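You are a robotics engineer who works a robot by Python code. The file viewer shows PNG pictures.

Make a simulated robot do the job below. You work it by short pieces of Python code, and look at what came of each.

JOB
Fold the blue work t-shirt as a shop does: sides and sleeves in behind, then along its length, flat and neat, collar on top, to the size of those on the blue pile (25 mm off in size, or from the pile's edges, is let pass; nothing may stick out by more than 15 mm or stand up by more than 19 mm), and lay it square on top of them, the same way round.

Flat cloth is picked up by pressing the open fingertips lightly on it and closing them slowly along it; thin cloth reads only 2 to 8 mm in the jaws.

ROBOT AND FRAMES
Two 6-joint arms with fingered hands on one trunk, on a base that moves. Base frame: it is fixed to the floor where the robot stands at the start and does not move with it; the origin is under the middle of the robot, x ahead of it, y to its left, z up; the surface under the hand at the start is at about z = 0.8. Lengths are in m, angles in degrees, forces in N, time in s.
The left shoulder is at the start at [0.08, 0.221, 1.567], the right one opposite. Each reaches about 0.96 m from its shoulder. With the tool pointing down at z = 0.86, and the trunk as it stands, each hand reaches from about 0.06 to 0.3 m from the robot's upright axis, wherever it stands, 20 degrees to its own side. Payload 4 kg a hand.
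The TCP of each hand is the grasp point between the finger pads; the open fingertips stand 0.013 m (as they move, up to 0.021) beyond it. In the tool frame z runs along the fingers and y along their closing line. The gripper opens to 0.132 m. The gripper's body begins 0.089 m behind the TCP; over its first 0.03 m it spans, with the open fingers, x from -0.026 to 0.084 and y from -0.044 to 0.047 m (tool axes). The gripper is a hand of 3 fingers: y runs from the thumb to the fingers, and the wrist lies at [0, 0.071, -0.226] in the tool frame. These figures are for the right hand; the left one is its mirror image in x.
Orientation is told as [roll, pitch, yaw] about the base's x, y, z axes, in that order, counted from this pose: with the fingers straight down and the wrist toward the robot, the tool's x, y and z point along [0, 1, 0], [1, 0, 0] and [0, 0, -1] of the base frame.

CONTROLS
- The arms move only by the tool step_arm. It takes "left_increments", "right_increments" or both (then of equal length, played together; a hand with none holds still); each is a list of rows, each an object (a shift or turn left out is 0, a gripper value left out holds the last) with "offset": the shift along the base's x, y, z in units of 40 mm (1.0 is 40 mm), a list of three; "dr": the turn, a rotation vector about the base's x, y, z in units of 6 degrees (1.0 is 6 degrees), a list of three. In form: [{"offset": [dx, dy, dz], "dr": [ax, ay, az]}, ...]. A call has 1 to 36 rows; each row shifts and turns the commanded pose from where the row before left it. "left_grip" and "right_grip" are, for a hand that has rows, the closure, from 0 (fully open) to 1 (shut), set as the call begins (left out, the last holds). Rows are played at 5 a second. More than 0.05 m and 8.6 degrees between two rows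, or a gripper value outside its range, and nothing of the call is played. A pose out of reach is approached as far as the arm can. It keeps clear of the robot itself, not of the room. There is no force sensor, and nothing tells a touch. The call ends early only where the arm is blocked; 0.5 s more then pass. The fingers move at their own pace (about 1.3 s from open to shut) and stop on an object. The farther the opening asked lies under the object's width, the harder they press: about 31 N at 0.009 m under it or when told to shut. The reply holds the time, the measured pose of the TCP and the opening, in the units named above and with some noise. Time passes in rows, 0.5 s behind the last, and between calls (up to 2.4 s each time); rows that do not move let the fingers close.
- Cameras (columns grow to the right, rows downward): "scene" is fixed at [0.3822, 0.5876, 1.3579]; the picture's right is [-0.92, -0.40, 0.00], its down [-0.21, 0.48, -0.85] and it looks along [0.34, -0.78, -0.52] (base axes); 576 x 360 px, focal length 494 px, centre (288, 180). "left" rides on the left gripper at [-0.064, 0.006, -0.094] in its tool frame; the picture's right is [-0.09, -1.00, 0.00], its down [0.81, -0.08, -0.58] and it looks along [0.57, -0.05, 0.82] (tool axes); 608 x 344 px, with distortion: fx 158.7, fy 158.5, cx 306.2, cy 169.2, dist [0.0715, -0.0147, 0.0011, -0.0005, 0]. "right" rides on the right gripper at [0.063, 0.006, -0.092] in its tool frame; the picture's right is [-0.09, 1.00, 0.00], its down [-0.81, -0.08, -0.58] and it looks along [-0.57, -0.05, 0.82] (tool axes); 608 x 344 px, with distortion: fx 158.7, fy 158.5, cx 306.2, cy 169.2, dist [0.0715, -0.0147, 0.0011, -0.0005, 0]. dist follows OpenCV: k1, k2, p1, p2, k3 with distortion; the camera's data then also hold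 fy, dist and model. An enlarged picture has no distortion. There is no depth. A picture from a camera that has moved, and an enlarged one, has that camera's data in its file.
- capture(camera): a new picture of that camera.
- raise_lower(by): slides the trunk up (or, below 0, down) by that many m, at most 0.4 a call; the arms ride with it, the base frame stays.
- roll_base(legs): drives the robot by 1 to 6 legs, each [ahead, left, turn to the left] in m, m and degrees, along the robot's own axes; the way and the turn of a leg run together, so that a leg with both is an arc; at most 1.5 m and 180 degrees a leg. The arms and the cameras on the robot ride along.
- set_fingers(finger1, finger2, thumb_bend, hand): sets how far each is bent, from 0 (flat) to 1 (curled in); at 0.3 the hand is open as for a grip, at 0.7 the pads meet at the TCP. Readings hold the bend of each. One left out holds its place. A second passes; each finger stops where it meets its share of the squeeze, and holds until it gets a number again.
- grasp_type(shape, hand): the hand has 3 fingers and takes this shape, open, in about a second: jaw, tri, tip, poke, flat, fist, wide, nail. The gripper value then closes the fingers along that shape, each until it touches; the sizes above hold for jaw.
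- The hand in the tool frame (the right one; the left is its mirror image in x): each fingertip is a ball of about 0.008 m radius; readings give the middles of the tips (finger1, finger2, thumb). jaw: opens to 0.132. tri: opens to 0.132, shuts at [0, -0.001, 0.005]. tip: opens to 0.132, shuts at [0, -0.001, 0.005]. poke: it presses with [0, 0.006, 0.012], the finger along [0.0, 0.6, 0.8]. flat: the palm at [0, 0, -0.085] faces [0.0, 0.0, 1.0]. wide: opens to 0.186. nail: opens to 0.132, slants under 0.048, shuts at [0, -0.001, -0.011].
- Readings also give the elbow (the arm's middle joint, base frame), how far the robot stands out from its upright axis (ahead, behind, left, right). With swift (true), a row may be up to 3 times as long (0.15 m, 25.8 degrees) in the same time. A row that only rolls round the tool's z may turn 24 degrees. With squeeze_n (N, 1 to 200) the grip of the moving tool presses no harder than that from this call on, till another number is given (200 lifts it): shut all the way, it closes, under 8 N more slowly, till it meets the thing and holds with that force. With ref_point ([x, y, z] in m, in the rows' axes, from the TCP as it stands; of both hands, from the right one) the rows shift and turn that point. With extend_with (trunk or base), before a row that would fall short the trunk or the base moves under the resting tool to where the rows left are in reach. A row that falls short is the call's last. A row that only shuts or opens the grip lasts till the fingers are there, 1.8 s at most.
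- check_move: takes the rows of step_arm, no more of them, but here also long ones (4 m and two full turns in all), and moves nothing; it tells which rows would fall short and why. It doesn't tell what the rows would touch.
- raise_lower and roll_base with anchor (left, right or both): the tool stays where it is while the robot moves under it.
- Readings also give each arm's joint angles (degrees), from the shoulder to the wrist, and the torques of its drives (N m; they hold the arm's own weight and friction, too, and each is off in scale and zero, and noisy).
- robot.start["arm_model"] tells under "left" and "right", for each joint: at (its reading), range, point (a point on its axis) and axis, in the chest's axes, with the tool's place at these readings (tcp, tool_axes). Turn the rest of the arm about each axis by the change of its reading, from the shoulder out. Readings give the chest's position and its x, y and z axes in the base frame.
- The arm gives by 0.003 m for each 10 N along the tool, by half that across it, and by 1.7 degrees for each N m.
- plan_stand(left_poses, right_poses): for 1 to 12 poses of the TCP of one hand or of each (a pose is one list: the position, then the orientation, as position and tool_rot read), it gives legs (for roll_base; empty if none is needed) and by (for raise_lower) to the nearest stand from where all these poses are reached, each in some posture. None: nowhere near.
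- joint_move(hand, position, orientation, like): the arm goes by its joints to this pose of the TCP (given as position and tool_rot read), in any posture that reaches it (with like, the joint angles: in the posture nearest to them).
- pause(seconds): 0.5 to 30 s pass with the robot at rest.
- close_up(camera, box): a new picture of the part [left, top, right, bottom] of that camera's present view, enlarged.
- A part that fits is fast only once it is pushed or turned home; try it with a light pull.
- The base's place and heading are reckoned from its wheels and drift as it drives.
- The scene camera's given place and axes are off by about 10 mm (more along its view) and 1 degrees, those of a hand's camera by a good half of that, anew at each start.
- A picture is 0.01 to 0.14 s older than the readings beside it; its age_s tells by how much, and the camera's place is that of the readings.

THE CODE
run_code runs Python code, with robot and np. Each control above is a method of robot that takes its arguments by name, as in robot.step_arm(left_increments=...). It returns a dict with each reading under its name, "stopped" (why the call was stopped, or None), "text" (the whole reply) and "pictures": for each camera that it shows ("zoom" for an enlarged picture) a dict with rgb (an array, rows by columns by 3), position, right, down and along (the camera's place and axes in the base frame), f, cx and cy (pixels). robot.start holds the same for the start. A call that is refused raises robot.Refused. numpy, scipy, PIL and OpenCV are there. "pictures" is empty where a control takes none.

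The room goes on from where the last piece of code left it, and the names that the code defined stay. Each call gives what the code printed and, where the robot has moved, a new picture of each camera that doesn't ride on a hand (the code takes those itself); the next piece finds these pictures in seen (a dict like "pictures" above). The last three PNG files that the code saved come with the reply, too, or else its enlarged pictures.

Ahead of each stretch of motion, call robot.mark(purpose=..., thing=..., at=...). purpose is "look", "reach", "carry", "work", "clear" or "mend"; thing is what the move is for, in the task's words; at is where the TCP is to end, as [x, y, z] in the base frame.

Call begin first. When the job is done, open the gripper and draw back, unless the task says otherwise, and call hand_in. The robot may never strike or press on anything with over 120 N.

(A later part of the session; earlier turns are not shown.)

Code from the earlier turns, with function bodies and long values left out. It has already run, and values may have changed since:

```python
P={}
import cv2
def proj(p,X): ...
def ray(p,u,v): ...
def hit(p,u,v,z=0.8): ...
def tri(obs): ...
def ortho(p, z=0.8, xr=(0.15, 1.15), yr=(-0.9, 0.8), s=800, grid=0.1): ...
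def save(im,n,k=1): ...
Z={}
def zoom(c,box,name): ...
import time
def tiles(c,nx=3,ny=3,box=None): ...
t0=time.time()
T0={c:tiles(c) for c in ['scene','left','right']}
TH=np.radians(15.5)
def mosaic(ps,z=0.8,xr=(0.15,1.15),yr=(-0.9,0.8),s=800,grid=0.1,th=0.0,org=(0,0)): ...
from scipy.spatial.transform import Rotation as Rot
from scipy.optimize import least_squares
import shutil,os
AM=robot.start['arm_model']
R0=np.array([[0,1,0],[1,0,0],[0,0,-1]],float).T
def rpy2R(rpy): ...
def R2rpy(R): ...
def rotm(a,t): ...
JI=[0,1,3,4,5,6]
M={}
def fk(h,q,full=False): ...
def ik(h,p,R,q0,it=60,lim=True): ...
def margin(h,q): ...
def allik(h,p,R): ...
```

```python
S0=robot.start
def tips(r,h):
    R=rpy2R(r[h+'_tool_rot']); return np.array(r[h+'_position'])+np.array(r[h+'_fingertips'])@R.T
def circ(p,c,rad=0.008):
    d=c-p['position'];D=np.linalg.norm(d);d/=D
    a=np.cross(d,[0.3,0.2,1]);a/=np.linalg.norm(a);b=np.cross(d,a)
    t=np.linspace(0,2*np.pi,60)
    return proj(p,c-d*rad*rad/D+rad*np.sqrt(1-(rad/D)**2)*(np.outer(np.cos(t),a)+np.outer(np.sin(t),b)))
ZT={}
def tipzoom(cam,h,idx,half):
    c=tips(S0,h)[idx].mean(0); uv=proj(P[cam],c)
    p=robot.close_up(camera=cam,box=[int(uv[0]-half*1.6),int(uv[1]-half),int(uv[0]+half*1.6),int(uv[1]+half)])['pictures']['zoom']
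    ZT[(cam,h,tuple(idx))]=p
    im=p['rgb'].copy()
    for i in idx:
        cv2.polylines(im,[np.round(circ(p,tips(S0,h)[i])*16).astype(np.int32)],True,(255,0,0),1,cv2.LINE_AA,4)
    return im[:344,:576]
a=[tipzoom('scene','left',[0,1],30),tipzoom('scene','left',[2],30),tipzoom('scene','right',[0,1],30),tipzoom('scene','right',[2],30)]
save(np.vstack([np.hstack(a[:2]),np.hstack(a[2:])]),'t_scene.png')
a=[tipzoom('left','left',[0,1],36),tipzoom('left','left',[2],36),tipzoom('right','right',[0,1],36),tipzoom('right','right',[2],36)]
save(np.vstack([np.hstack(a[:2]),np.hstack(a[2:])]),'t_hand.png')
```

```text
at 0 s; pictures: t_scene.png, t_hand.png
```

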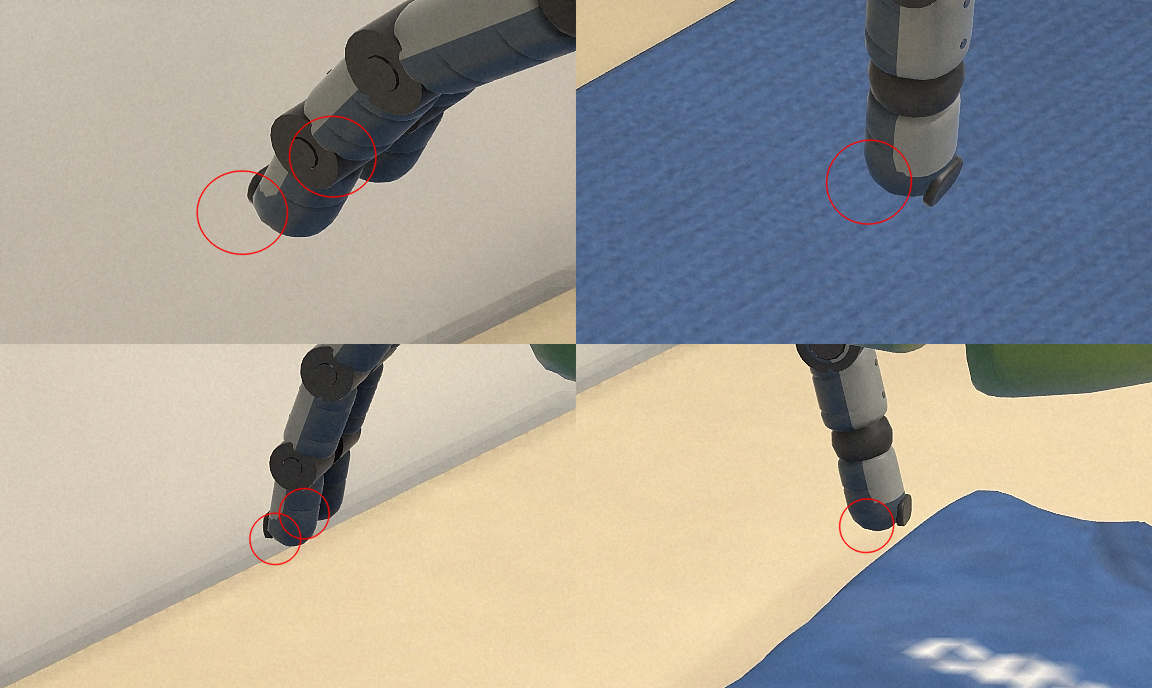

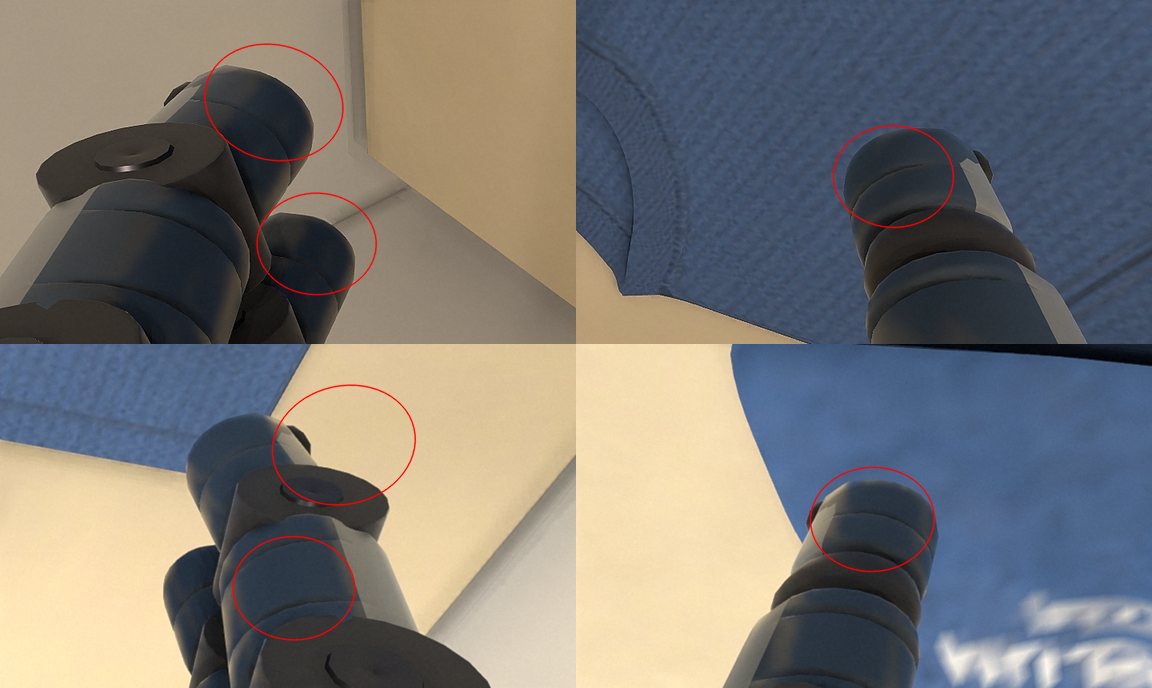

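```python
def uv2xy(u,v,th=None):
    th=TH if th is None else th
    return np.array([u*np.cos(th)+v*np.sin(th),-u*np.sin(th)+v*np.cos(th)])
def xy2uv(x,y,th=None):
    th=TH if th is None else th
    return np.array([x*np.cos(th)-y*np.sin(th),x*np.sin(th)+y*np.cos(th)])
def camR(p): return np.stack([p['right'],p['down'],p['along']],1)
def mos2dir(cam,c,r):
    X=np.r_[uv2xy(1.12-r/900,0.9-c/900,np.radians(15.5)),0.8]; d=camR(P[cam]).T@(X-P[cam]['position']); return d/np.linalg.norm(d)
def px2dir(p,u,v): return camR(p).T@ray(p,u,v)
OBS=[] # cam, dir(cam frame), name or fixed point, sigma(rad)
def addtip(cam,h,idx,i,uv=None,sh=None):
    p=ZT[(cam,h,idx)];X=tips(S0,h)[i]
    if uv is None: uv=proj(p,X)+np.array(sh)
    OBS.append((cam,px2dir(p,*uv),X,0.0012/np.linalg.norm(X-p['position'])))
addtip('scene','left',(0,1),1,(297,195));addtip('scene','left',(0,1),0,(384,141));addtip('scene','left',(2,),2,(333,153))
addtip('scene','right',(0,1),0,(293,176));addtip('scene','right',(0,1),1,(321,151));addtip('scene','right',(2,),2,(300,160))
addtip('left','left',(0,1),0,sh=(-28,21));addtip('left','left',(0,1),1,sh=(-21,19));addtip('left','left',(2,),2,sh=(10,2))
addtip('right','right',(0,1),0,sh=(-80,26));addtip('right','right',(0,1),1,sh=(-65,9));addtip('right','right',(2,),2,sh=(5,12))
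F={'scene':dict(hemF=(925.5,211),hemN=(919.5,660),pitF=(541.5,207),tipF=(442,87),shF=(338,237),N=(452,347),Pp=(502,470),G=(495,384),
   pFF=(985,313),pNF=(993,571),pFC=(1297,289),pNC=(1318,550),pnF=(1308,358),pnN=(1320,496),pbNF=(955,580)),
 'left':dict(tipF=(426,73.5),shF=(322,232),N=(438,347),Pp=(490,475),G=(483,385),nkF=(264,356),nkN=(263,498),tipN=(420,780),tcorner=(110,74)),
 'right':dict(hemF=(909,226),hemN=(903,666),pFF=(940,350),pNF=(955,611),pFC=(1258,324),pNC=(1280,594),pnF=(1274,384),pnN=(1286,524),pbNF=(934,595))}
EDG=[('scene',(400,86),'far'),('scene',(1340,92),'far'),('scene',(700,766),'near'),('scene',(1000,771),'near'),('left',(120,74),'far'),('left',(460,71),'far'),('left',(290,762),'near'),('left',(400,765),'near'),('right',(700,103),'far'),('right',(1340,108),'far'),('right',(830,770),'near'),('right',(1340,780),'near')]
names=sorted({n for c in F for n in F[c]})
cams=['scene','left','right']
def corr(p,d):
    q=dict(p);R=camR(p);Rn=R@Rot.from_rotvec(d[3:]).as_matrix()
    q['position']=p['position']+R@d[:3];q['right'],q['down'],q['along']=Rn.T;return q
def unpack(x): return {c:x[6*i:6*i+6] for i,c in enumerate(cams)},x[18],x[19],x[20],x[21],dict(zip(names,x[22:].reshape(-1,3)))
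def res(x):
    D,zt,th,un,uf,pts=unpack(x);C={c:corr(P[c],D[c]) for c in cams};r=[]
    def e(c,d,X,s):
        w=camR(C[c]).T@(X-C[c]['position']);w/=np.linalg.norm(w);r.extend((w-d)/s)
    for c,d,X,s in OBS:e(c,d,X,s)
    for c in F:
        for n,cr in F[c].items(): e(c,mos2dir(c,*cr),pts[n],(0.0015 if c=='scene' else 0.003)*(2 if n[0]=='p' and n!='pitF' else 1))
    for n in names:
        if n[0]!='p' or n=='pitF': r.append((pts[n][2]-zt-(0 if n=='tcorner' else 0.002))/0.0005)
    for c,cr,w in EDG:
        d=camR(C[c])@mos2dir(c,*cr);X=C[c]['position']+d*(zt-C[c]['position'][2])/d[2]
        r.append((xy2uv(X[0],X[1],th)[0]-(un if w=='near' else uf))/0.002)
    for c in cams:
        k=1 if c=='scene' else 0.6
        r.extend(D[c][:3]/(k*np.array([0.008,0.008,0.014])));r.extend(D[c][3:]/np.radians(0.8*k))
    r.append((zt-0.8)/0.01)
    return np.array(r)
x0=np.r_[np.zeros(18),0.8,TH,0.265,1.015,np.concatenate([[*hit(P[[c for c in cams if n in F[c]][0]],*proj(P[[c for c in cams if n in F[c]][0]],np.r_[uv2xy(1.12-F[[c for c in cams if n in F[c]][0]][n][1]/900,0.9-F[[c for c in cams if n in F[c]][0]][n][0]/900),0.8]))] for n in names])]
sol=least_squares(res,x0,x_scale=0.01)
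DC,ZTAB,TH,UN,UF,PT=unpack(sol.x)
cov=np.linalg.inv(sol.jac.T@sol.jac)
print('cost',sol.cost,len(sol.fun),np.abs(sol.fun).max())
for c in cams: print(c,DC[c][:3]*1000,np.degrees(DC[c][3:]))
print('z',ZTAB,np.sqrt(cov[18,18]),'th',np.degrees(TH),UN,UF)
for n in names: print(n,xy2uv(*PT[n][:2]),round(PT[n][2],4))
```

```text
cost 8.016027677035762 178 1.5311202875826628
scene [ -1.983   2.005 -12.096] [-0.309 -0.293  0.399]
left [ 0.991 -3.198  4.369] [-0.684 -0.079  0.735]
right [  5.208  -1.365 -10.051] [ 0.2   -0.068  0.251]
z 0.8029761139584258 0.0017983425399709183 th 16.581432919417832 0.2629073376320449 1.0147059792881392
G [0.681 0.379] 0.8049
N [0.722 0.428] 0.805
Pp [0.585 0.371] 0.8051
hemF [ 0.876 -0.087] 0.805
hemN [ 0.383 -0.087] 0.805
nkF [0.71  0.617] 0.805
nkN [0.556 0.618] 0.805
pFC [ 0.761 -0.422] 0.8363
pFF [ 0.73  -0.105] 0.8381
pNC [ 0.492 -0.448] 0.8356
pNF [ 0.468 -0.127] 0.8321
pbNF [ 0.468 -0.117] 0.8113
pitF [0.878 0.332] 0.805
pnF [ 0.703 -0.464] 0.8224
pnN [ 0.557 -0.477] 0.8228
shF [0.844 0.556] 0.8049
tcorner [1.014 0.79 ] 0.803
tipF [1.011 0.444] 0.805
tipN [0.249 0.443] 0.805
at 0 s; pictures: none, as the robot has not moved
```

```python
TC={c:[corr(p,DC[c]) for p in T0[c]] for c in cams}
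a=mosaic(TC['scene'],z=0.838,xr=(0.40,0.82),yr=(-0.52,-0.05),s=1400,grid=0.05,th=TH)
b=mosaic(TC['right'],z=0.838,xr=(0.40,0.82),yr=(-0.52,-0.05),s=1400,grid=0.05,th=TH)
save(np.hstack([a,b]),'pile.png')
a=mosaic(TC['scene'],z=0.805,xr=(0.2,1.06),yr=(-0.15,0.68),s=1100,grid=0.05,th=TH)
b=mosaic(TC['left'],z=0.805,xr=(0.2,1.06),yr=(-0.15,0.68),s=1100,grid=0.05,th=TH)
k=int((0.68-0.40)*1100); a[:,:k]=b[:,:k]; save(a,'shirt.png')
zoom('scene',[420,130,516,215],'zs_pile2');
```

```text
zs_pile2 (360, 576, 3) {'position': array([0.382, 0.588, 1.358]), 'right': array([-0.916, -0.4  ,  0.   ]), 'down': array([-0.208,  0.475, -0.855]), 'along': array([ 0.342, -0.783, -0.519]), 'f': 2094.5, 'cx': -474.4, 'cy': 211.8, 'age_s': 0.094}
at 0 s; pictures: pile.png, shirt.png, zs_pile2.png
```

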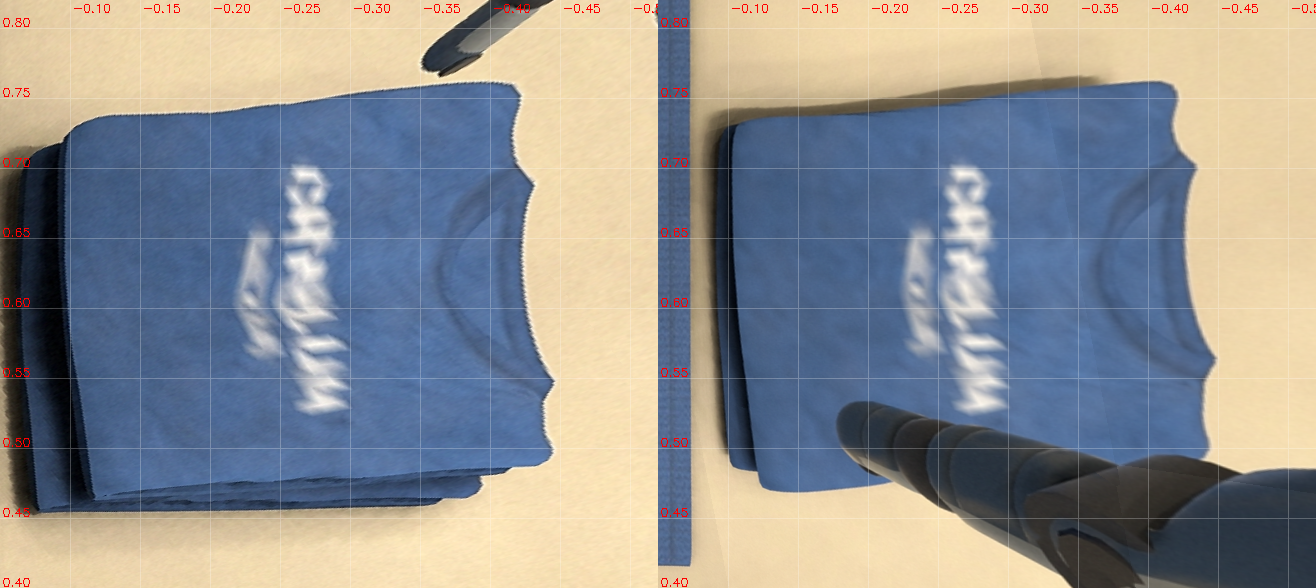

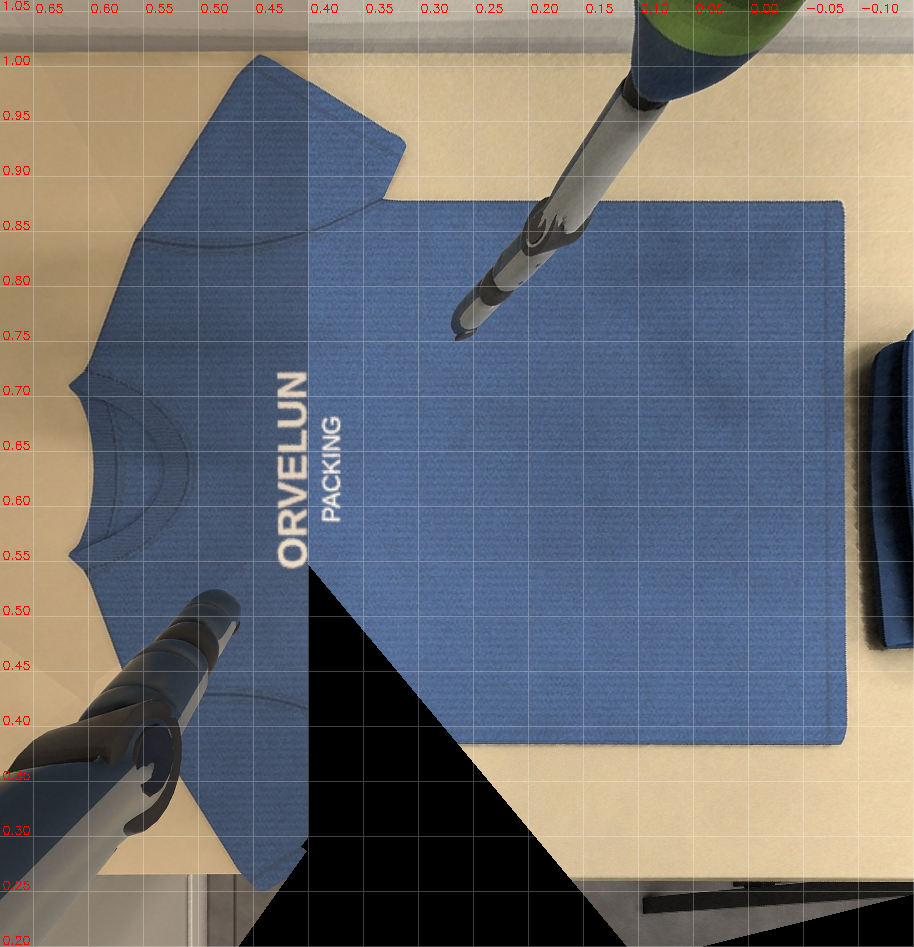

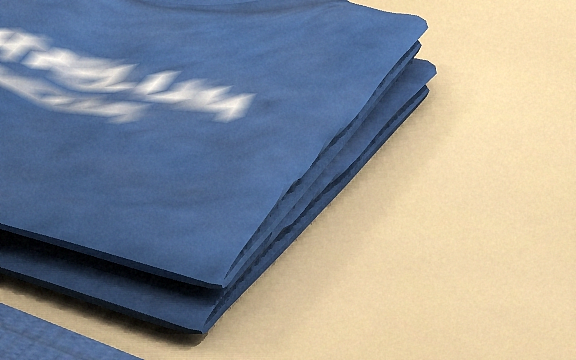

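```python
def Rtool(yaw,pitch=0,roll=0):
    # table axes: yaw about z first, then lean the fingers forward (+u) by pitch, then toward +v by roll
    return Rot.from_euler('x',roll,degrees=True).as_matrix()@Rot.from_euler('y',-pitch,degrees=True).as_matrix()@Rot.from_euler('z',yaw,degrees=True).as_matrix()@R0
def test(h,pts,H,q0,vb=0.247,ub=0):
    q=np.array(q0,float)
    for (u,v,z,yaw,pi) in pts:
        q,e=ik(h,np.array([u-ub-0.006,v-vb,z+0.005-H]),Rtool(yaw,pi),q,it=200)
        el=fk(h,q,True)[2][2]+[0,0,H]
        print(h,(u,v,z,yaw,pi),np.round(q),round(e,4),'elbow',el)
for H in [1.25,1.3]:
    print('H',H)
    test('right',[(0.767,-0.062,0.88,188,0),(0.767,-0.062,0.815,188,0),(0.78,-0.062,1.0,188,15),(0.85,-0.062,1.2,188,30),(0.91,-0.062,1.35,188,40),(0.8,-0.062,1.27,188,40),(0.6,-0.062,1.05,188,40),(0.45,-0.062,0.9,188,35),(0.34,-0.062,0.82,188,30),(0.34,-0.062,0.82,188,45),(0.70,-0.06,0.815,188,0)],H,[9,50,40,7,-54,160])
    test('left',[(0.83,0.43,0.815,149,0),(0.6,0.44,1.05,160,20),(0.38,0.44,0.83,160,30)],H,[0,50,40,-7,-54,-150])
print(robot.plan_stand(left_poses=[[*uv2xy(0.767,0.557),0.815,0,0,172-16.6]],right_poses=[[*uv2xy(0.767,-0.062),0.815,0,0,188-16.6]])['text'])
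```

```text
H 1.25
right (0.767, -0.062, 0.88, 188, 0) [  9.  45.  67.  11. -74. 164.] 0.0 elbow [ 0.364 -0.267  1.015]
right (0.767, -0.062, 0.815, 188, 0) [  9.  43.  61.  12. -65. 162.] 0.0 elbow [ 0.354 -0.265  1.002]
right (0.78, -0.062, 1.0, 188, 15) [ 10.  45.  84.  13. -76. 165.] 0.0 elbow [ 0.365 -0.27   1.016]
right (0.85, -0.062, 1.2, 188, 30) [  9.  65.  75.  15. -72. 166.] 0.0 elbow [ 0.425 -0.278  1.127]
right (0.91, -0.062, 1.35, 188, 40) [  9.  85.  51.  16. -58. 164.] 0.0 elbow [ 0.446 -0.279  1.26 ]
right (0.8, -0.062, 1.27, 188, 40) [ 11.  62.  92.  16. -76. 168.] 0.0 elbow [ 0.418 -0.285  1.11 ]
right (0.6, -0.062, 1.05, 188, 40) [ 17.  16. 136.  23. -74. 164.] 0.0 elbow [ 0.207 -0.261  0.9  ]
right (0.45, -0.062, 0.9, 188, 35) [ 28. -21. 145.  38. -59. 143.] 0.0 elbow [-0.009 -0.175  0.886]
right (0.34, -0.062, 0.82, 188, 30) [ 49. -40. 144.  58. -64. 114.] 0.0 elbow [-0.063 -0.062  0.938]
right (0.34, -0.062, 0.82, 188, 45) [ 63. -44. 137.  83. -69.  90.] 0.0 elbow [-0.03  -0.012  0.954]
right (0.7, -0.06, 0.815, 188, 0) [ 10.  31.  81.  12. -74. 163.] 0.0 elbow [ 0.298 -0.26   0.95 ]
left (0.83, 0.43, 0.815, 149, 0) [   0.   63.   25.   23.  -55. -172.] 0.2886 elbow [0.427 0.224 1.117]
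left (0.6, 0.44, 1.05, 160, 20) [  -1.   30.  128.   12. -100. -172.] 0.1156 elbow [0.296 0.219 0.946]
left (0.38, 0.44, 0.83, 160, 30) [  -1.  -38.  147.   17.  -43. -172.] 0.1961 elbow [-0.123  0.224  0.929]
H 1.3
right (0.767, -0.062, 0.88, 188, 0) [  9.  43.  62.  12. -67. 162.] 0.0 elbow [ 0.356 -0.265  1.054]
right (0.767, -0.062, 0.815, 188, 0) [  9.  42.  54.  13. -58. 160.] 0.0 elbow [ 0.351 -0.265  1.049]
right (0.78, -0.062, 1.0, 188, 15) [ 10.  41.  82.  14. -71. 163.] 0.0 elbow [ 0.347 -0.267  1.045]
right (0.85, -0.062, 1.2, 188, 30) [  9.  59.  77.  15. -68. 165.] 0.0 elbow [ 0.412 -0.276  1.142]
right (0.91, -0.062, 1.35, 188, 40) [  9.  78.  58.  16. -58. 163.] 0.0 elbow [ 0.445 -0.278  1.262]
right (0.8, -0.062, 1.27, 188, 40) [ 11.  56.  95.  16. -72. 167.] 0.0 elbow [ 0.4   -0.282  1.122]
right (0.6, -0.062, 1.05, 188, 40) [ 17.   9. 133.  24. -65. 160.] 0.0 elbow [ 0.166 -0.248  0.936]
right (0.45, -0.062, 0.9, 188, 35) [ 28. -24. 139.  43. -51. 135.] 0.0 elbow [-0.031 -0.164  0.943]
right (0.34, -0.062, 0.82, 188, 30) [ 49. -40. 136.  62. -59. 106.] 0.0 elbow [-0.065 -0.059  0.99 ]
right (0.34, -0.062, 0.82, 188, 45) [ 63. -43. 128.  86. -68.  82.] 0.0 elbow [-0.027 -0.017  1.   ]
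right (0.7, -0.06, 0.815, 188, 0) [ 10.  29.  76.  12. -67. 161.] 0.0 elbow [ 0.289 -0.258  0.993]
left (0.83, 0.43, 0.815, 149, 0) [   1.   74.    2.   32.  -36. -172.] 0.2861 elbow [0.445 0.226 1.236]
left (0.6, 0.44, 1.05, 160, 20) [  22.  124.    2.   77.  -83. -172.] 0.6974 elbow [0.342 0.328 1.542]
left (0.38, 0.44, 0.83, 160, 30) [  39.  124.    2.  119.  -74. -172.] 1.1454 elbow [0.299 0.402 1.542]
legs: [[0.225, 0.075, 0.0]]
by: -0.3
at 0 s; pictures: scene
```

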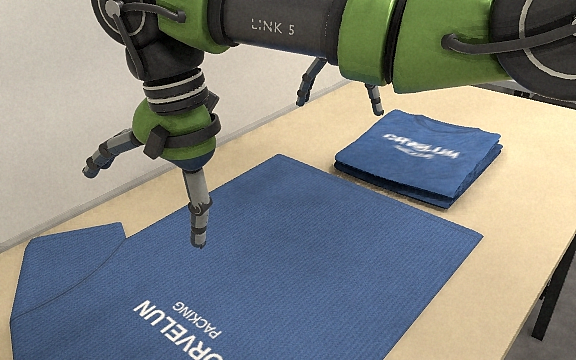

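```python
print([np.round(q) for q in allik('left',np.array([0.761,0.31,0.82-1.28]),Rtool(172))])
for H in [1.22,1.3,1.38]:
    print('H',H)
    test('right',[(0.6,-0.062,1.05,188,30),(0.5,-0.062,0.9,188,30),(0.42,-0.062,0.82,188,30),(0.40,-0.062,0.82,188,20),(0.37,-0.062,0.82,188,20),(0.34,-0.062,0.82,188,10)],H,[9,50,40,7,-54,160])
    test('left',[(0.83,0.43,0.815,149,0),(0.6,0.44,1.05,160,20),(0.42,0.44,0.83,160,30)],H,[0,50,40,7,-54,150])
```

```text
[array([  9.,  42.,  57.,  12., -61., 161.])]
H 1.22
right (0.6, -0.062, 1.05, 188, 30) [ 16.  28. 132.  20. -92. 169.] 0.0 elbow [ 0.275 -0.277  0.906]
right (0.5, -0.062, 0.9, 188, 30) [ 22.  -6. 142.  27. -71. 156.] 0.0 elbow [ 0.076 -0.221  0.844]
right (0.42, -0.062, 0.82, 188, 30) [ 31. -26. 142.  40. -58. 137.] 0.0 elbow [-0.037 -0.154  0.867]
right (0.4, -0.062, 0.82, 188, 20) [ 29. -22. 145.  32. -71. 146.] 0.0 elbow [-0.018 -0.169  0.859]
right (0.37, -0.062, 0.82, 188, 20) [ 34. -27. 147.  36. -72. 142.] 0.0094 elbow [-0.038 -0.144  0.869]
right (0.34, -0.062, 0.82, 188, 10) [ 33. -24. 147.  29. -85. 147.] 0.0293 elbow [-0.024 -0.156  0.862]
left (0.83, 0.43, 0.815, 149, 0) [ -0.  61.  31.  23. -58. 143.] 0.0 elbow [0.42  0.22  1.071]
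left (0.6, 0.44, 1.05, 160, 20) [  -1.   34.  128.   13. -104.  168.] 0.0 elbow [0.314 0.219 0.93 ]
left (0.42, 0.44, 0.83, 160, 30) [ -1. -30. 147.  15. -50. 155.] 0.0 elbow [-0.078  0.224  0.876]
H 1.3
right (0.6, -0.062, 1.05, 188, 30) [ 16.  16. 131.  20. -79. 164.] 0.0 elbow [ 0.209 -0.259  0.951]
right (0.5, -0.062, 0.9, 188, 30) [ 22. -14. 133.  31. -57. 147.] 0.0 elbow [ 0.028 -0.202  0.927]
right (0.42, -0.062, 0.82, 188, 30) [ 31. -29. 131.  48. -48. 124.] 0.0 elbow [-0.054 -0.144  0.955]
right (0.4, -0.062, 0.82, 188, 20) [ 29. -27. 134.  36. -58. 136.] 0.0 elbow [-0.044 -0.154  0.949]
right (0.37, -0.062, 0.82, 188, 20) [ 34. -32. 137.  40. -59. 131.] 0.0 elbow [-0.061 -0.129  0.961]
right (0.34, -0.062, 0.82, 188, 10) [ 33. -30. 139.  31. -70. 138.] 0.0 elbow [-0.055 -0.136  0.957]
left (0.83, 0.43, 0.815, 149, 0) [ -0.  69.   2.  29. -39. 132.] 0.0187 elbow [0.437 0.22  1.2  ]
left (0.6, 0.44, 1.05, 160, 20) [  22.  124.    2.   96.  -71. -172.] 0.8197 elbow [0.343 0.327 1.542]
left (0.42, 0.44, 0.83, 160, 30) [  38.  124.    2.   86. -115. -172.] 0.9128 elbow [0.303 0.398 1.542]
H 1.38
right (0.6, -0.062, 1.05, 188, 30) [ 16.   7. 126.  22. -66. 159.] 0.0 elbow [ 0.153 -0.243  1.013]
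right (0.5, -0.062, 0.9, 188, 30) [ 22. -17. 123.  38. -45. 137.] 0.0 elbow [ 0.005 -0.193  1.011]
right (0.42, -0.062, 0.82, 188, 30) [ 31. -29. 117.  60. -40. 109.] 0.0 elbow [-0.052 -0.145  1.034]
right (0.4, -0.062, 0.82, 188, 20) [ 29. -28. 121.  42. -47. 126.] 0.0 elbow [-0.049 -0.151  1.031]
right (0.37, -0.062, 0.82, 188, 20) [ 34. -32. 123.  47. -49. 119.] 0.0 elbow [-0.063 -0.127  1.042]
right (0.34, -0.062, 0.82, 188, 10) [ 33. -32. 127.  35. -58. 130.] 0.0 elbow [-0.062 -0.131  1.041]
left (0.83, 0.43, 0.815, 149, 0) [ -0.  63.   2.  28. -33. 132.] 0.0558 elbow [0.426 0.22  1.245]
left (0.6, 0.44, 1.05, 160, 20) [  23.  124.    2.  108.  -77. -172.] 0.9407 elbow [0.34  0.335 1.622]
left (0.42, 0.44, 0.83, 160, 30) [  38.  124.    2.   72. -110. -172.] 0.9493 elbow [0.302 0.399 1.622]
at 0 s; pictures: none, as the robot has not moved
```

```python
HS=['left','right']
def show(r):
    print('t',r['t'],'stopped',r['stopped'],'base',r['robot x, y, heading'],'chest',r['chest position'])
    for h in HS:
        p=np.array(r[h+'_position']); 
        print(h,'uvz',np.round([*xy2uv(*p[:2]),p[2]],4).tolist(),'rot',r[h+'_tool_rot'],'w',r[h+'_grip_width'],'bend',r[h+'_bend'],'q',r[h+'_joint angles'],'tq',r[h+'_joint torques'])
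CMD={}
def sync(r):
    for h in HS: CMD[h]=(np.array(r[h+'_position']),rpy2R(r[h+'_tool_rot']))
def leg_to(r,u,v,hd):
    x,y,a=r['robot x, y, heading']; d=uv2xy(u,v)-[x,y]; a=np.radians(a); t=np.radians(hd)-TH-a
    c,s=np.cos(a+t/2),np.sin(a+t/2); k=(t/2)/np.sin(t/2) if abs(t)>1e-6 else 1
    return [float(k*(c*d[0]+s*d[1])),float(k*(-s*d[0]+c*d[1])),float(np.degrees(t))]
leg=leg_to(S0,0.0,0.247,0);print(leg)
robot.mark(purpose='reach',thing='blue work t-shirt',at=[*uv2xy(0.767,0.557),0.815])
R_=robot.roll_base(legs=[leg]);show(R_);print(R_['text'])
```

```text
[0.034766411428345294, 0.24361052231305158, -16.581432919417832]
t 2.0 stopped None base [0.0647, 0.2248, -16.2] chest [0.0682, 0.221, 1.5667]
left uvz [0.7237, 0.4585, 1.0377] rot [0.2, -28.6, -16.3] w 0.132 bend [0.3, 0.3, 0.3] q [0.0, 36.6, 0.0, 56.8, 0.0, -104.7, 0.0] tq [1.24, 28.72, -0.16, 5.96, 0.03, 0.14, -0.21]
right uvz [0.6393, 0.0045, 0.9973] rot [0.2, 0.0, -16.2] w 0.132 bend [0.3, 0.3, 0.3] q [1.1, 48.1, 0.0, 28.1, -0.8, -116.0, -1.2] tq [-2.01, 12.99, -2.04, 3.37, 0.21, -0.48, 0.1]
t: 2.0
left_position: [0.8244, 0.2329, 1.0377]
left_tool_rot: [0.2, -28.6, -16.3]
left_grip_width: 0.132
left_shape: jaw
left_bend: [0.3, 0.3, 0.3]
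left_fingertips: [[-0.0119, 0.0743, 0.0051], [0.0123, 0.0747, 0.0052], [-0.0001, -0.075, 0.004]]
left_joint angles: [0.0, 36.6, 0.0, 56.8, 0.0, -104.7, 0.0]
left_joint torques: [1.24, 28.72, -0.16, 5.96, 0.03, 0.14, -0.21]
left_elbow: [0.447, 0.346, 1.289]
right_position: [0.614, -0.1781, 0.9973]
right_tool_rot: [0.2, 0.0, -16.2]
right_grip_width: 0.132
right_shape: jaw
right_bend: [0.3, 0.3, 0.3]
right_fingertips: [[0.0122, 0.0737, 0.0045], [-0.0123, 0.0738, 0.0052], [-0.0002, -0.075, 0.0034]]
right_joint angles: [1.1, 48.1, 0.0, 28.1, -0.8, -116.0, -1.2]
right_joint torques: [-2.01, 12.99, -2.04, 3.37, 0.21, -0.48, 0.1]
right_elbow: [0.37, -0.0981, 1.345]
trunk travel left (down, up): [-0.819, 0.021]
robot x, y, heading: [0.0647, 0.2248, -16.2]
stands out: [0.81, 0.29, 0.29, 0.3]
chest position: [0.0682, 0.221, 1.5667]
chest axes: [[0.9603, -0.2788, -0.0033], [0.2788, 0.9603, 0.003], [0.0024, -0.0038, 1.0]]
at 2 s; pictures: scene
```

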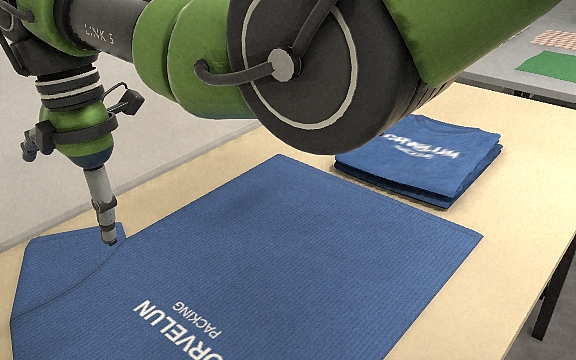

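```python
def chest(r): return np.array(r['chest position']),np.array(r['chest axes']).T
def qof(r,h): return np.array(r[h+'_joint angles'])[JI]
def fkw(r,h,q,dz=0):
    c,A=chest(r);p,R=fk(h,q);return c+A@p+[0,0,dz],A@R
def ikw(r,h,p,R,q0,dz=0,it=100):
    c,A=chest(r);return ik(h,A.T@(p-c-[0,0,dz]),A.T@R,q0,it=it)
RT=Rot.from_euler('z',-TH).as_matrix()
DR=np.zeros(3)  # drift of the reckoned frame against the table frame: du,dv,dtheta (true = reckoned + drift)
def W(u,v,z): return np.r_[uv2xy(u,v),z]
def pose(u,v,z,yaw,pitch=0,roll=0): return W(u,v,z),RT@Rtool(yaw,pitch,roll)
for h in HS:
    p,R=fkw(R_,h,qof(R_,h));print(h,p-R_[h+'_position'],R2rpy(R))
def rows_from(path,start):
    out=[];p0,Ra=start
    for p,R in path:
        out.append({'offset':((p-p0)/0.04).tolist(),'dr':(np.degrees(Rot.from_matrix(R@Ra.T).as_rotvec())/6).tolist()});p0,Ra=p,R
    return out
def maxstep(rows): return round(max(np.linalg.norm(r['offset'])*0.04 for r in rows),4),round(max(np.linalg.norm(r['dr'])*6 for r in rows),2)
def ease(n,k=0.2):
    t=(np.arange(n)+0.5)/n;v=np.minimum(1,np.minimum(t,1-t)/k);s=np.cumsum(v);return s/s[-1]
sync(R_)
DZ=-0.28
goal={'left':pose(0.765,0.553,0.90-DZ,172),'right':pose(0.765,-0.06,0.90-DZ,188)}
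paths={}
for h in HS:
    q1,e=ikw(R_,h,*goal[h],[9,45,62,12,-68,162]);q0=qof(R_,h);print(h,q1,e)
    pa=[fkw(R_,h,q0+(q1-q0)*s) for s in ease(26,0.12)]
    paths[h]=pa;print(maxstep(rows_from(pa,CMD[h])));print(np.array([[*xy2uv(*p[:2]),p[2]] for p,_ in pa[::4]]))
rr=robot.check_move(left_increments=rows_from(paths['left'],CMD['left']),right_increments=rows_from(paths['right'],CMD['right']));print(rr['text'])
T1={c:[corr(p,DC[c]) for p in tiles(c,2,2)] for c in HS};R1=R_
for c in HS: save(mosaic(T1[c],z=0.805,xr=(0.15,1.1),yr=(-0.55,0.85),s=900,grid=0.05,th=TH),f'm_{c}.png')
```

```text
left [-0.004  0.001  0.002] [  0.19  -28.723 -16.287]
right [-0.004  0.001  0.003] [  0.164  -0.22  -16.173]
left [  9.644  45.383  63.342  12.31  -70.592 161.954] 2.650332425369632e-07
(np.float64(0.0176), np.float64(7.78))
[[0.721 0.461 1.041]
 [0.746 0.506 1.067]
 [0.755 0.553 1.098]
 [0.75  0.582 1.121]
 [0.743 0.588 1.139]
 [0.747 0.574 1.156]
 [0.764 0.554 1.179]]
right [  7.901  44.069  66.102  10.301 -71.518 164.596] 1.9721817536813975e-06
(np.float64(0.0192), np.float64(8.17))
[[ 0.638  0.002  1.001]
 [ 0.682 -0.039  1.02 ]
 [ 0.713 -0.081  1.054]
 [ 0.723 -0.105  1.089]
 [ 0.727 -0.107  1.118]
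 [ 0.74  -0.087  1.147]
 [ 0.764 -0.061  1.178]]
right hand would fall short: row 1 (row 1: joint 5 at its end (1 is at the shoulder); short by 0.004 m and 1.0 degrees; another posture of the arm reaches the last pose; with extend_with the robot looks for a place from which the rows are in reach)
left fingertips at the last pose, as now bent (base frame): [[0.829, 0.356, 1.175], [0.819, 0.335, 1.175], [0.959, 0.284, 1.176]]
right fingertips at the last pose, as now bent (base frame): [[0.639, -0.273, 1.178], [0.643, -0.249, 1.178], [0.789, -0.283, 1.179]]
at 2 s; pictures: scene, m_left.png, m_right.png
```

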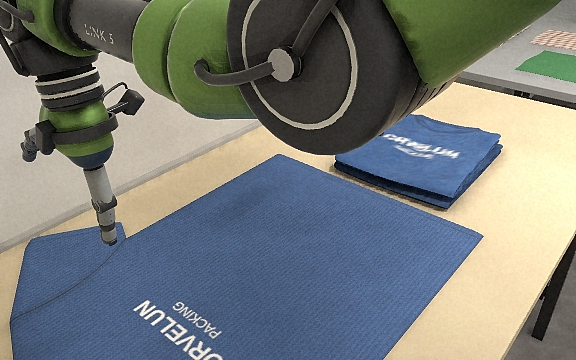

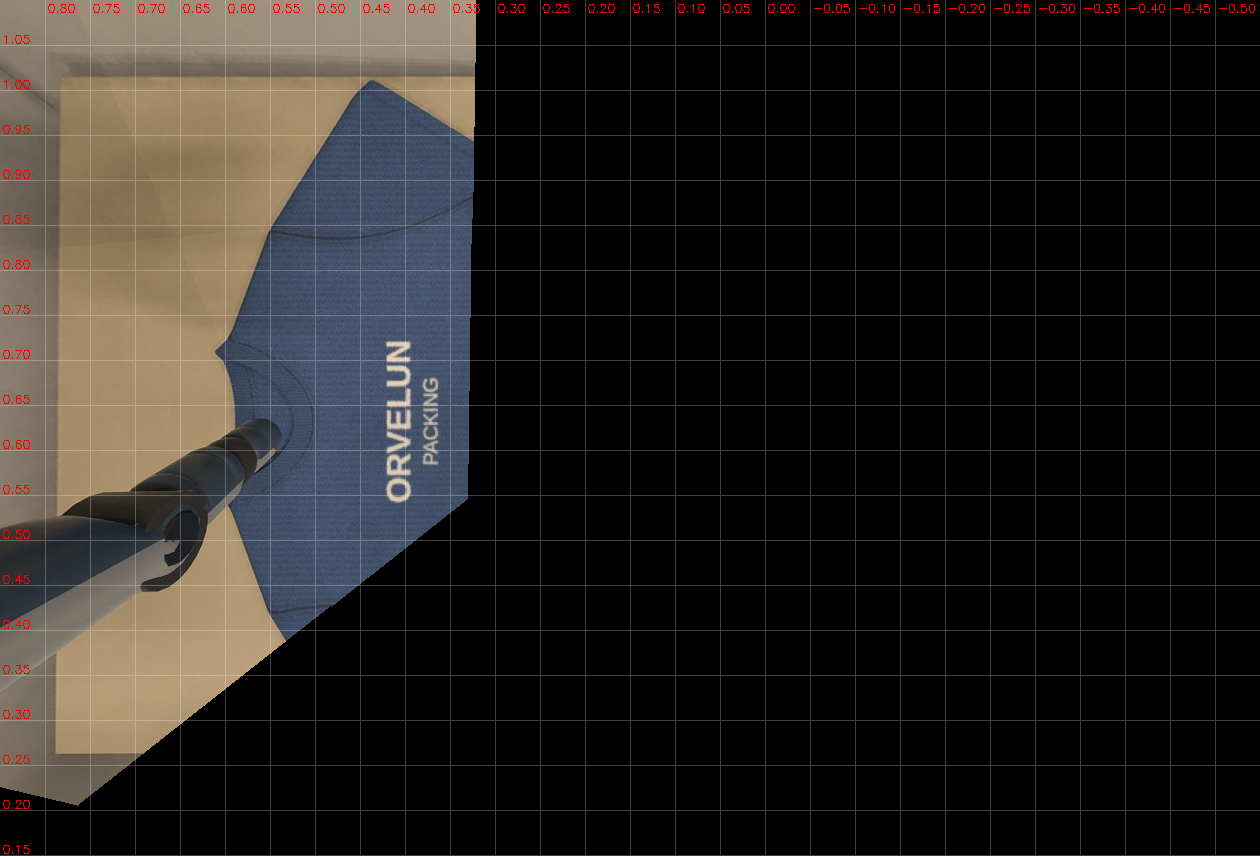

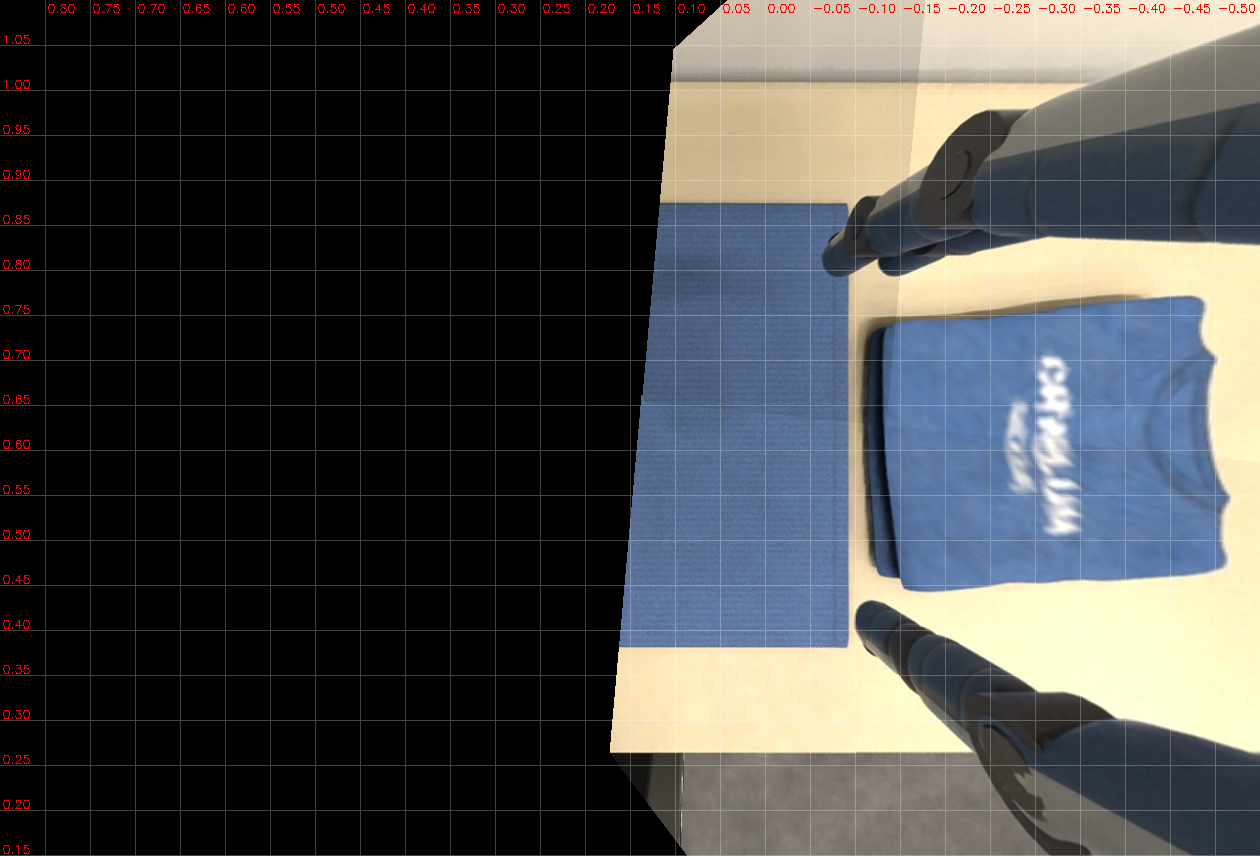

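```python
def play(paths,grip=None,check=True,quiet=False,**kw):
    global R_
    args={}
    for h,pa in paths.items():
        args[h+'_increments']=rows_from(pa,CMD[h])
    if check:
        t=robot.check_move(**args)['text']
        if 'short' in t.split('fingertips')[0] and 'no row' not in t.lower(): 
            print('CHECK:',t)
            if check!='warn': raise RuntimeError('check failed')
    if grip is not None:
        for h in paths:
            g=grip.get(h) if isinstance(grip,dict) else grip
            if g is not None: args[h+'_grip']=float(g)
    R_=robot.step_arm(**args,**kw)
    for h,pa in paths.items(): CMD[h]=pa[-1]
    if not quiet or R_['stopped']: show(R_)
    if R_['stopped']: print(R_['text'])
    return R_
goal={'left':pose(0.765,0.551,0.90-DZ,172),'right':pose(0.765,-0.066,0.90-DZ,188)}
paths={}
for h in HS:
    q1,e=ikw(R_,h,*goal[h],[9,45,62,12,-68,162]);q0=qof(R_,h)
    pa=[];ss=ease(26,0.12)
    off=CMD[h][0]-fkw(R_,h,q0)[0]
    for i,s in enumerate(ss):
        q=q0+(q1-q0)*s; q[4]=max(q[4],-112.5+0.8*i) if h=='right' else q[4]
        p,R=fkw(R_,h,q);pa.append((p+off*(1-s),R))
    paths[h]=pa;print(maxstep(rows_from(pa,CMD[h])))
print(robot.check_move(left_increments=rows_from(paths['left'],CMD['left']),right_increments=rows_from(paths['right'],CMD['right']))['text'])
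```

```text
(np.float64(0.0175), np.float64(7.78))
(np.float64(0.0175), np.float64(8.17))
every row is in reach
left fingertips at the last pose, as now bent (base frame): [[0.828, 0.355, 1.175], [0.818, 0.333, 1.175], [0.959, 0.282, 1.176]]
right fingertips at the last pose, as now bent (base frame): [[0.638, -0.279, 1.177], [0.641, -0.255, 1.177], [0.787, -0.289, 1.178]]
at 2 s; pictures: scene
```

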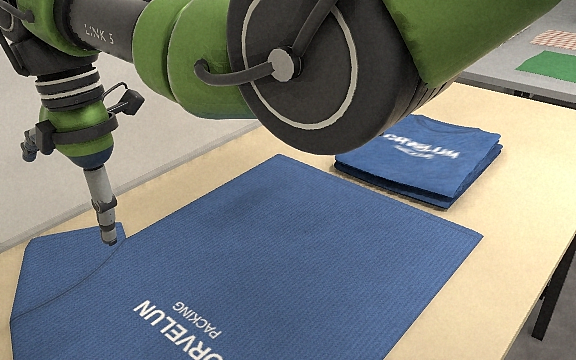

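```python
robot.mark(purpose='reach',thing='blue work t-shirt',at=W(0.765,0.551,0.815).tolist())
play(paths,grip=0.65)
print(R_['left_fingertips'],R_['right_fingertips'],R_['stands out'])
def cap(c): return corr(robot.capture(camera=c)['pictures'][c],DC[c])
P2={c:cap(c) for c in HS};R2=R_
for c in HS: save(P2[c]['rgb'],c+'.png',2)
```

```text
t 8.4 stopped None base [0.0648, 0.2253, -16.2] chest [0.0704, 0.2256, 1.5667]
left uvz [0.7638, 0.5543, 1.18] rot [-0.3, 0.1, 155.4] w 0.0463 bend [0.56, 0.56, 0.56] q [9.3, 44.0, 0.0, 66.6, 11.7, -72.0, 162.3] tq [-0.03, 30.46, -0.24, 6.63, 0.16, 0.43, -0.22]
right uvz [0.7623, -0.0633, 1.1826] rot [-0.1, 0.2, 171.7] w 0.0452 bend [0.56, 0.56, 0.56] q [8.8, 42.8, 0.0, 69.2, 11.3, -73.2, 163.9] tq [-0.93, 12.5, -1.9, 4.77, 0.29, 0.65, 0.05]
[[-0.0121, 0.0313, 0.0048], [0.0115, 0.031, 0.0048], [-0.0002, -0.0327, 0.0049]] [[0.0118, 0.0314, 0.0047], [-0.0125, 0.0304, 0.0057], [0.0003, -0.0321, 0.0044]] [0.84, 0.29, 0.4, 0.4]
at 8 s; pictures: scene, left.png, right.png
```

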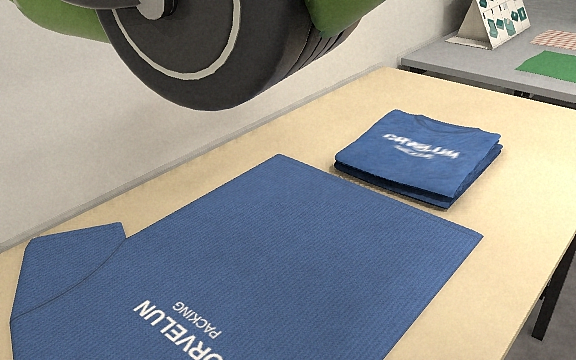

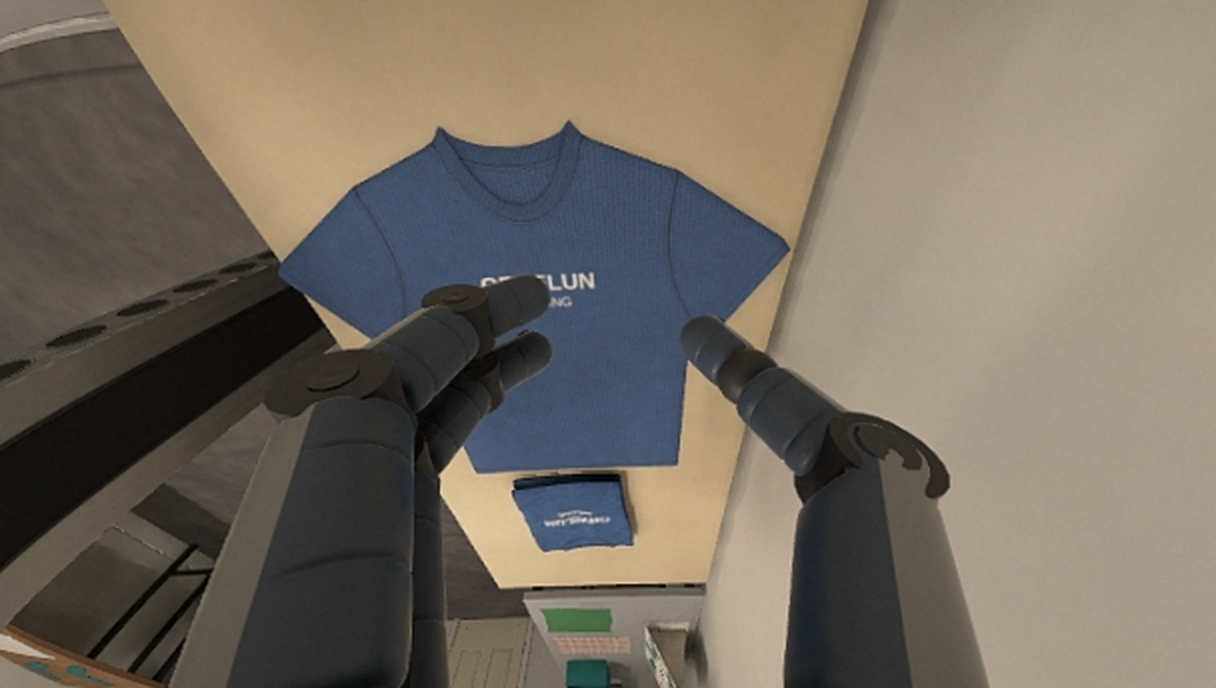

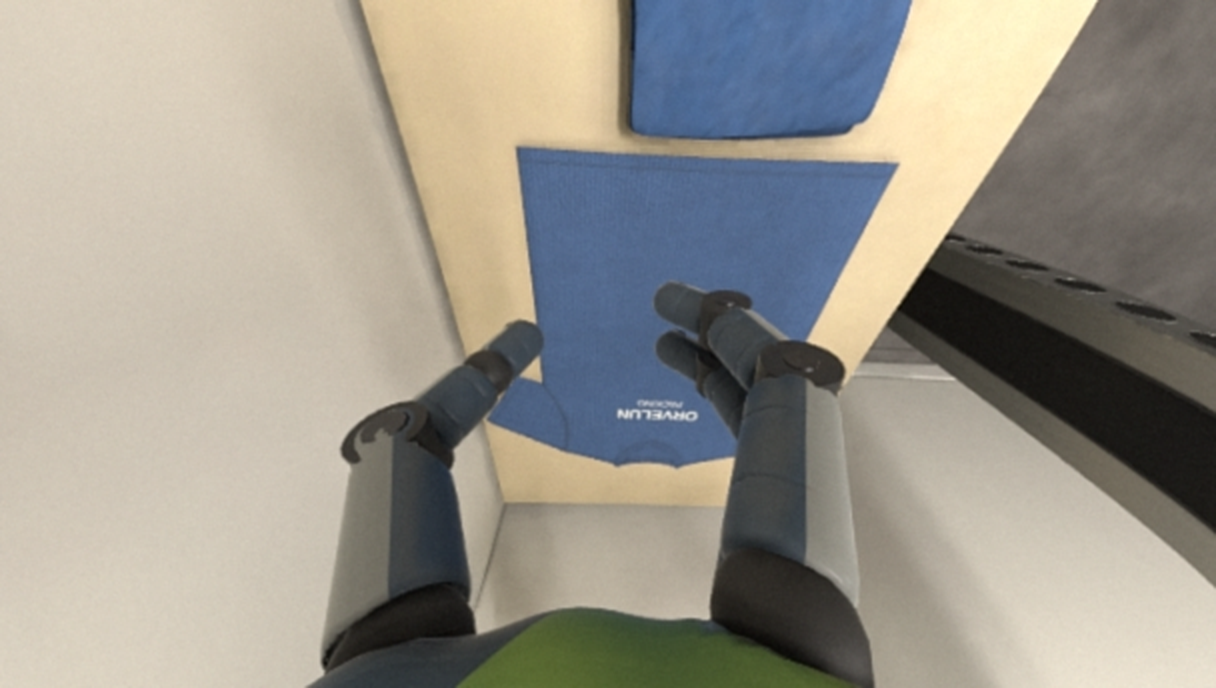

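```python
zoom('scene',[440,0,536,60],'card')
T2={c:[corr(p,DC[c]) for p in tiles(c,3,3,(130,20,480,300))] for c in HS}
for c in HS: save(mosaic(T2[c],z=0.805,xr=(0.15,1.1),yr=(-0.55,0.85),s=900,grid=0.05,th=TH),f'm_{c}.png')
```

```text
card (360, 576, 3) {'position': array([0.382, 0.588, 1.358]), 'right': array([-0.916, -0.4  ,  0.   ]), 'down': array([-0.208,  0.475, -0.855]), 'along': array([ 0.342, -0.783, -0.519]), 'f': 2967.3, 'cx': -912.0, 'cy': 1080.0, 'age_s': 0.09}
at 8 s; pictures: card.png, m_left.png, m_right.png
```

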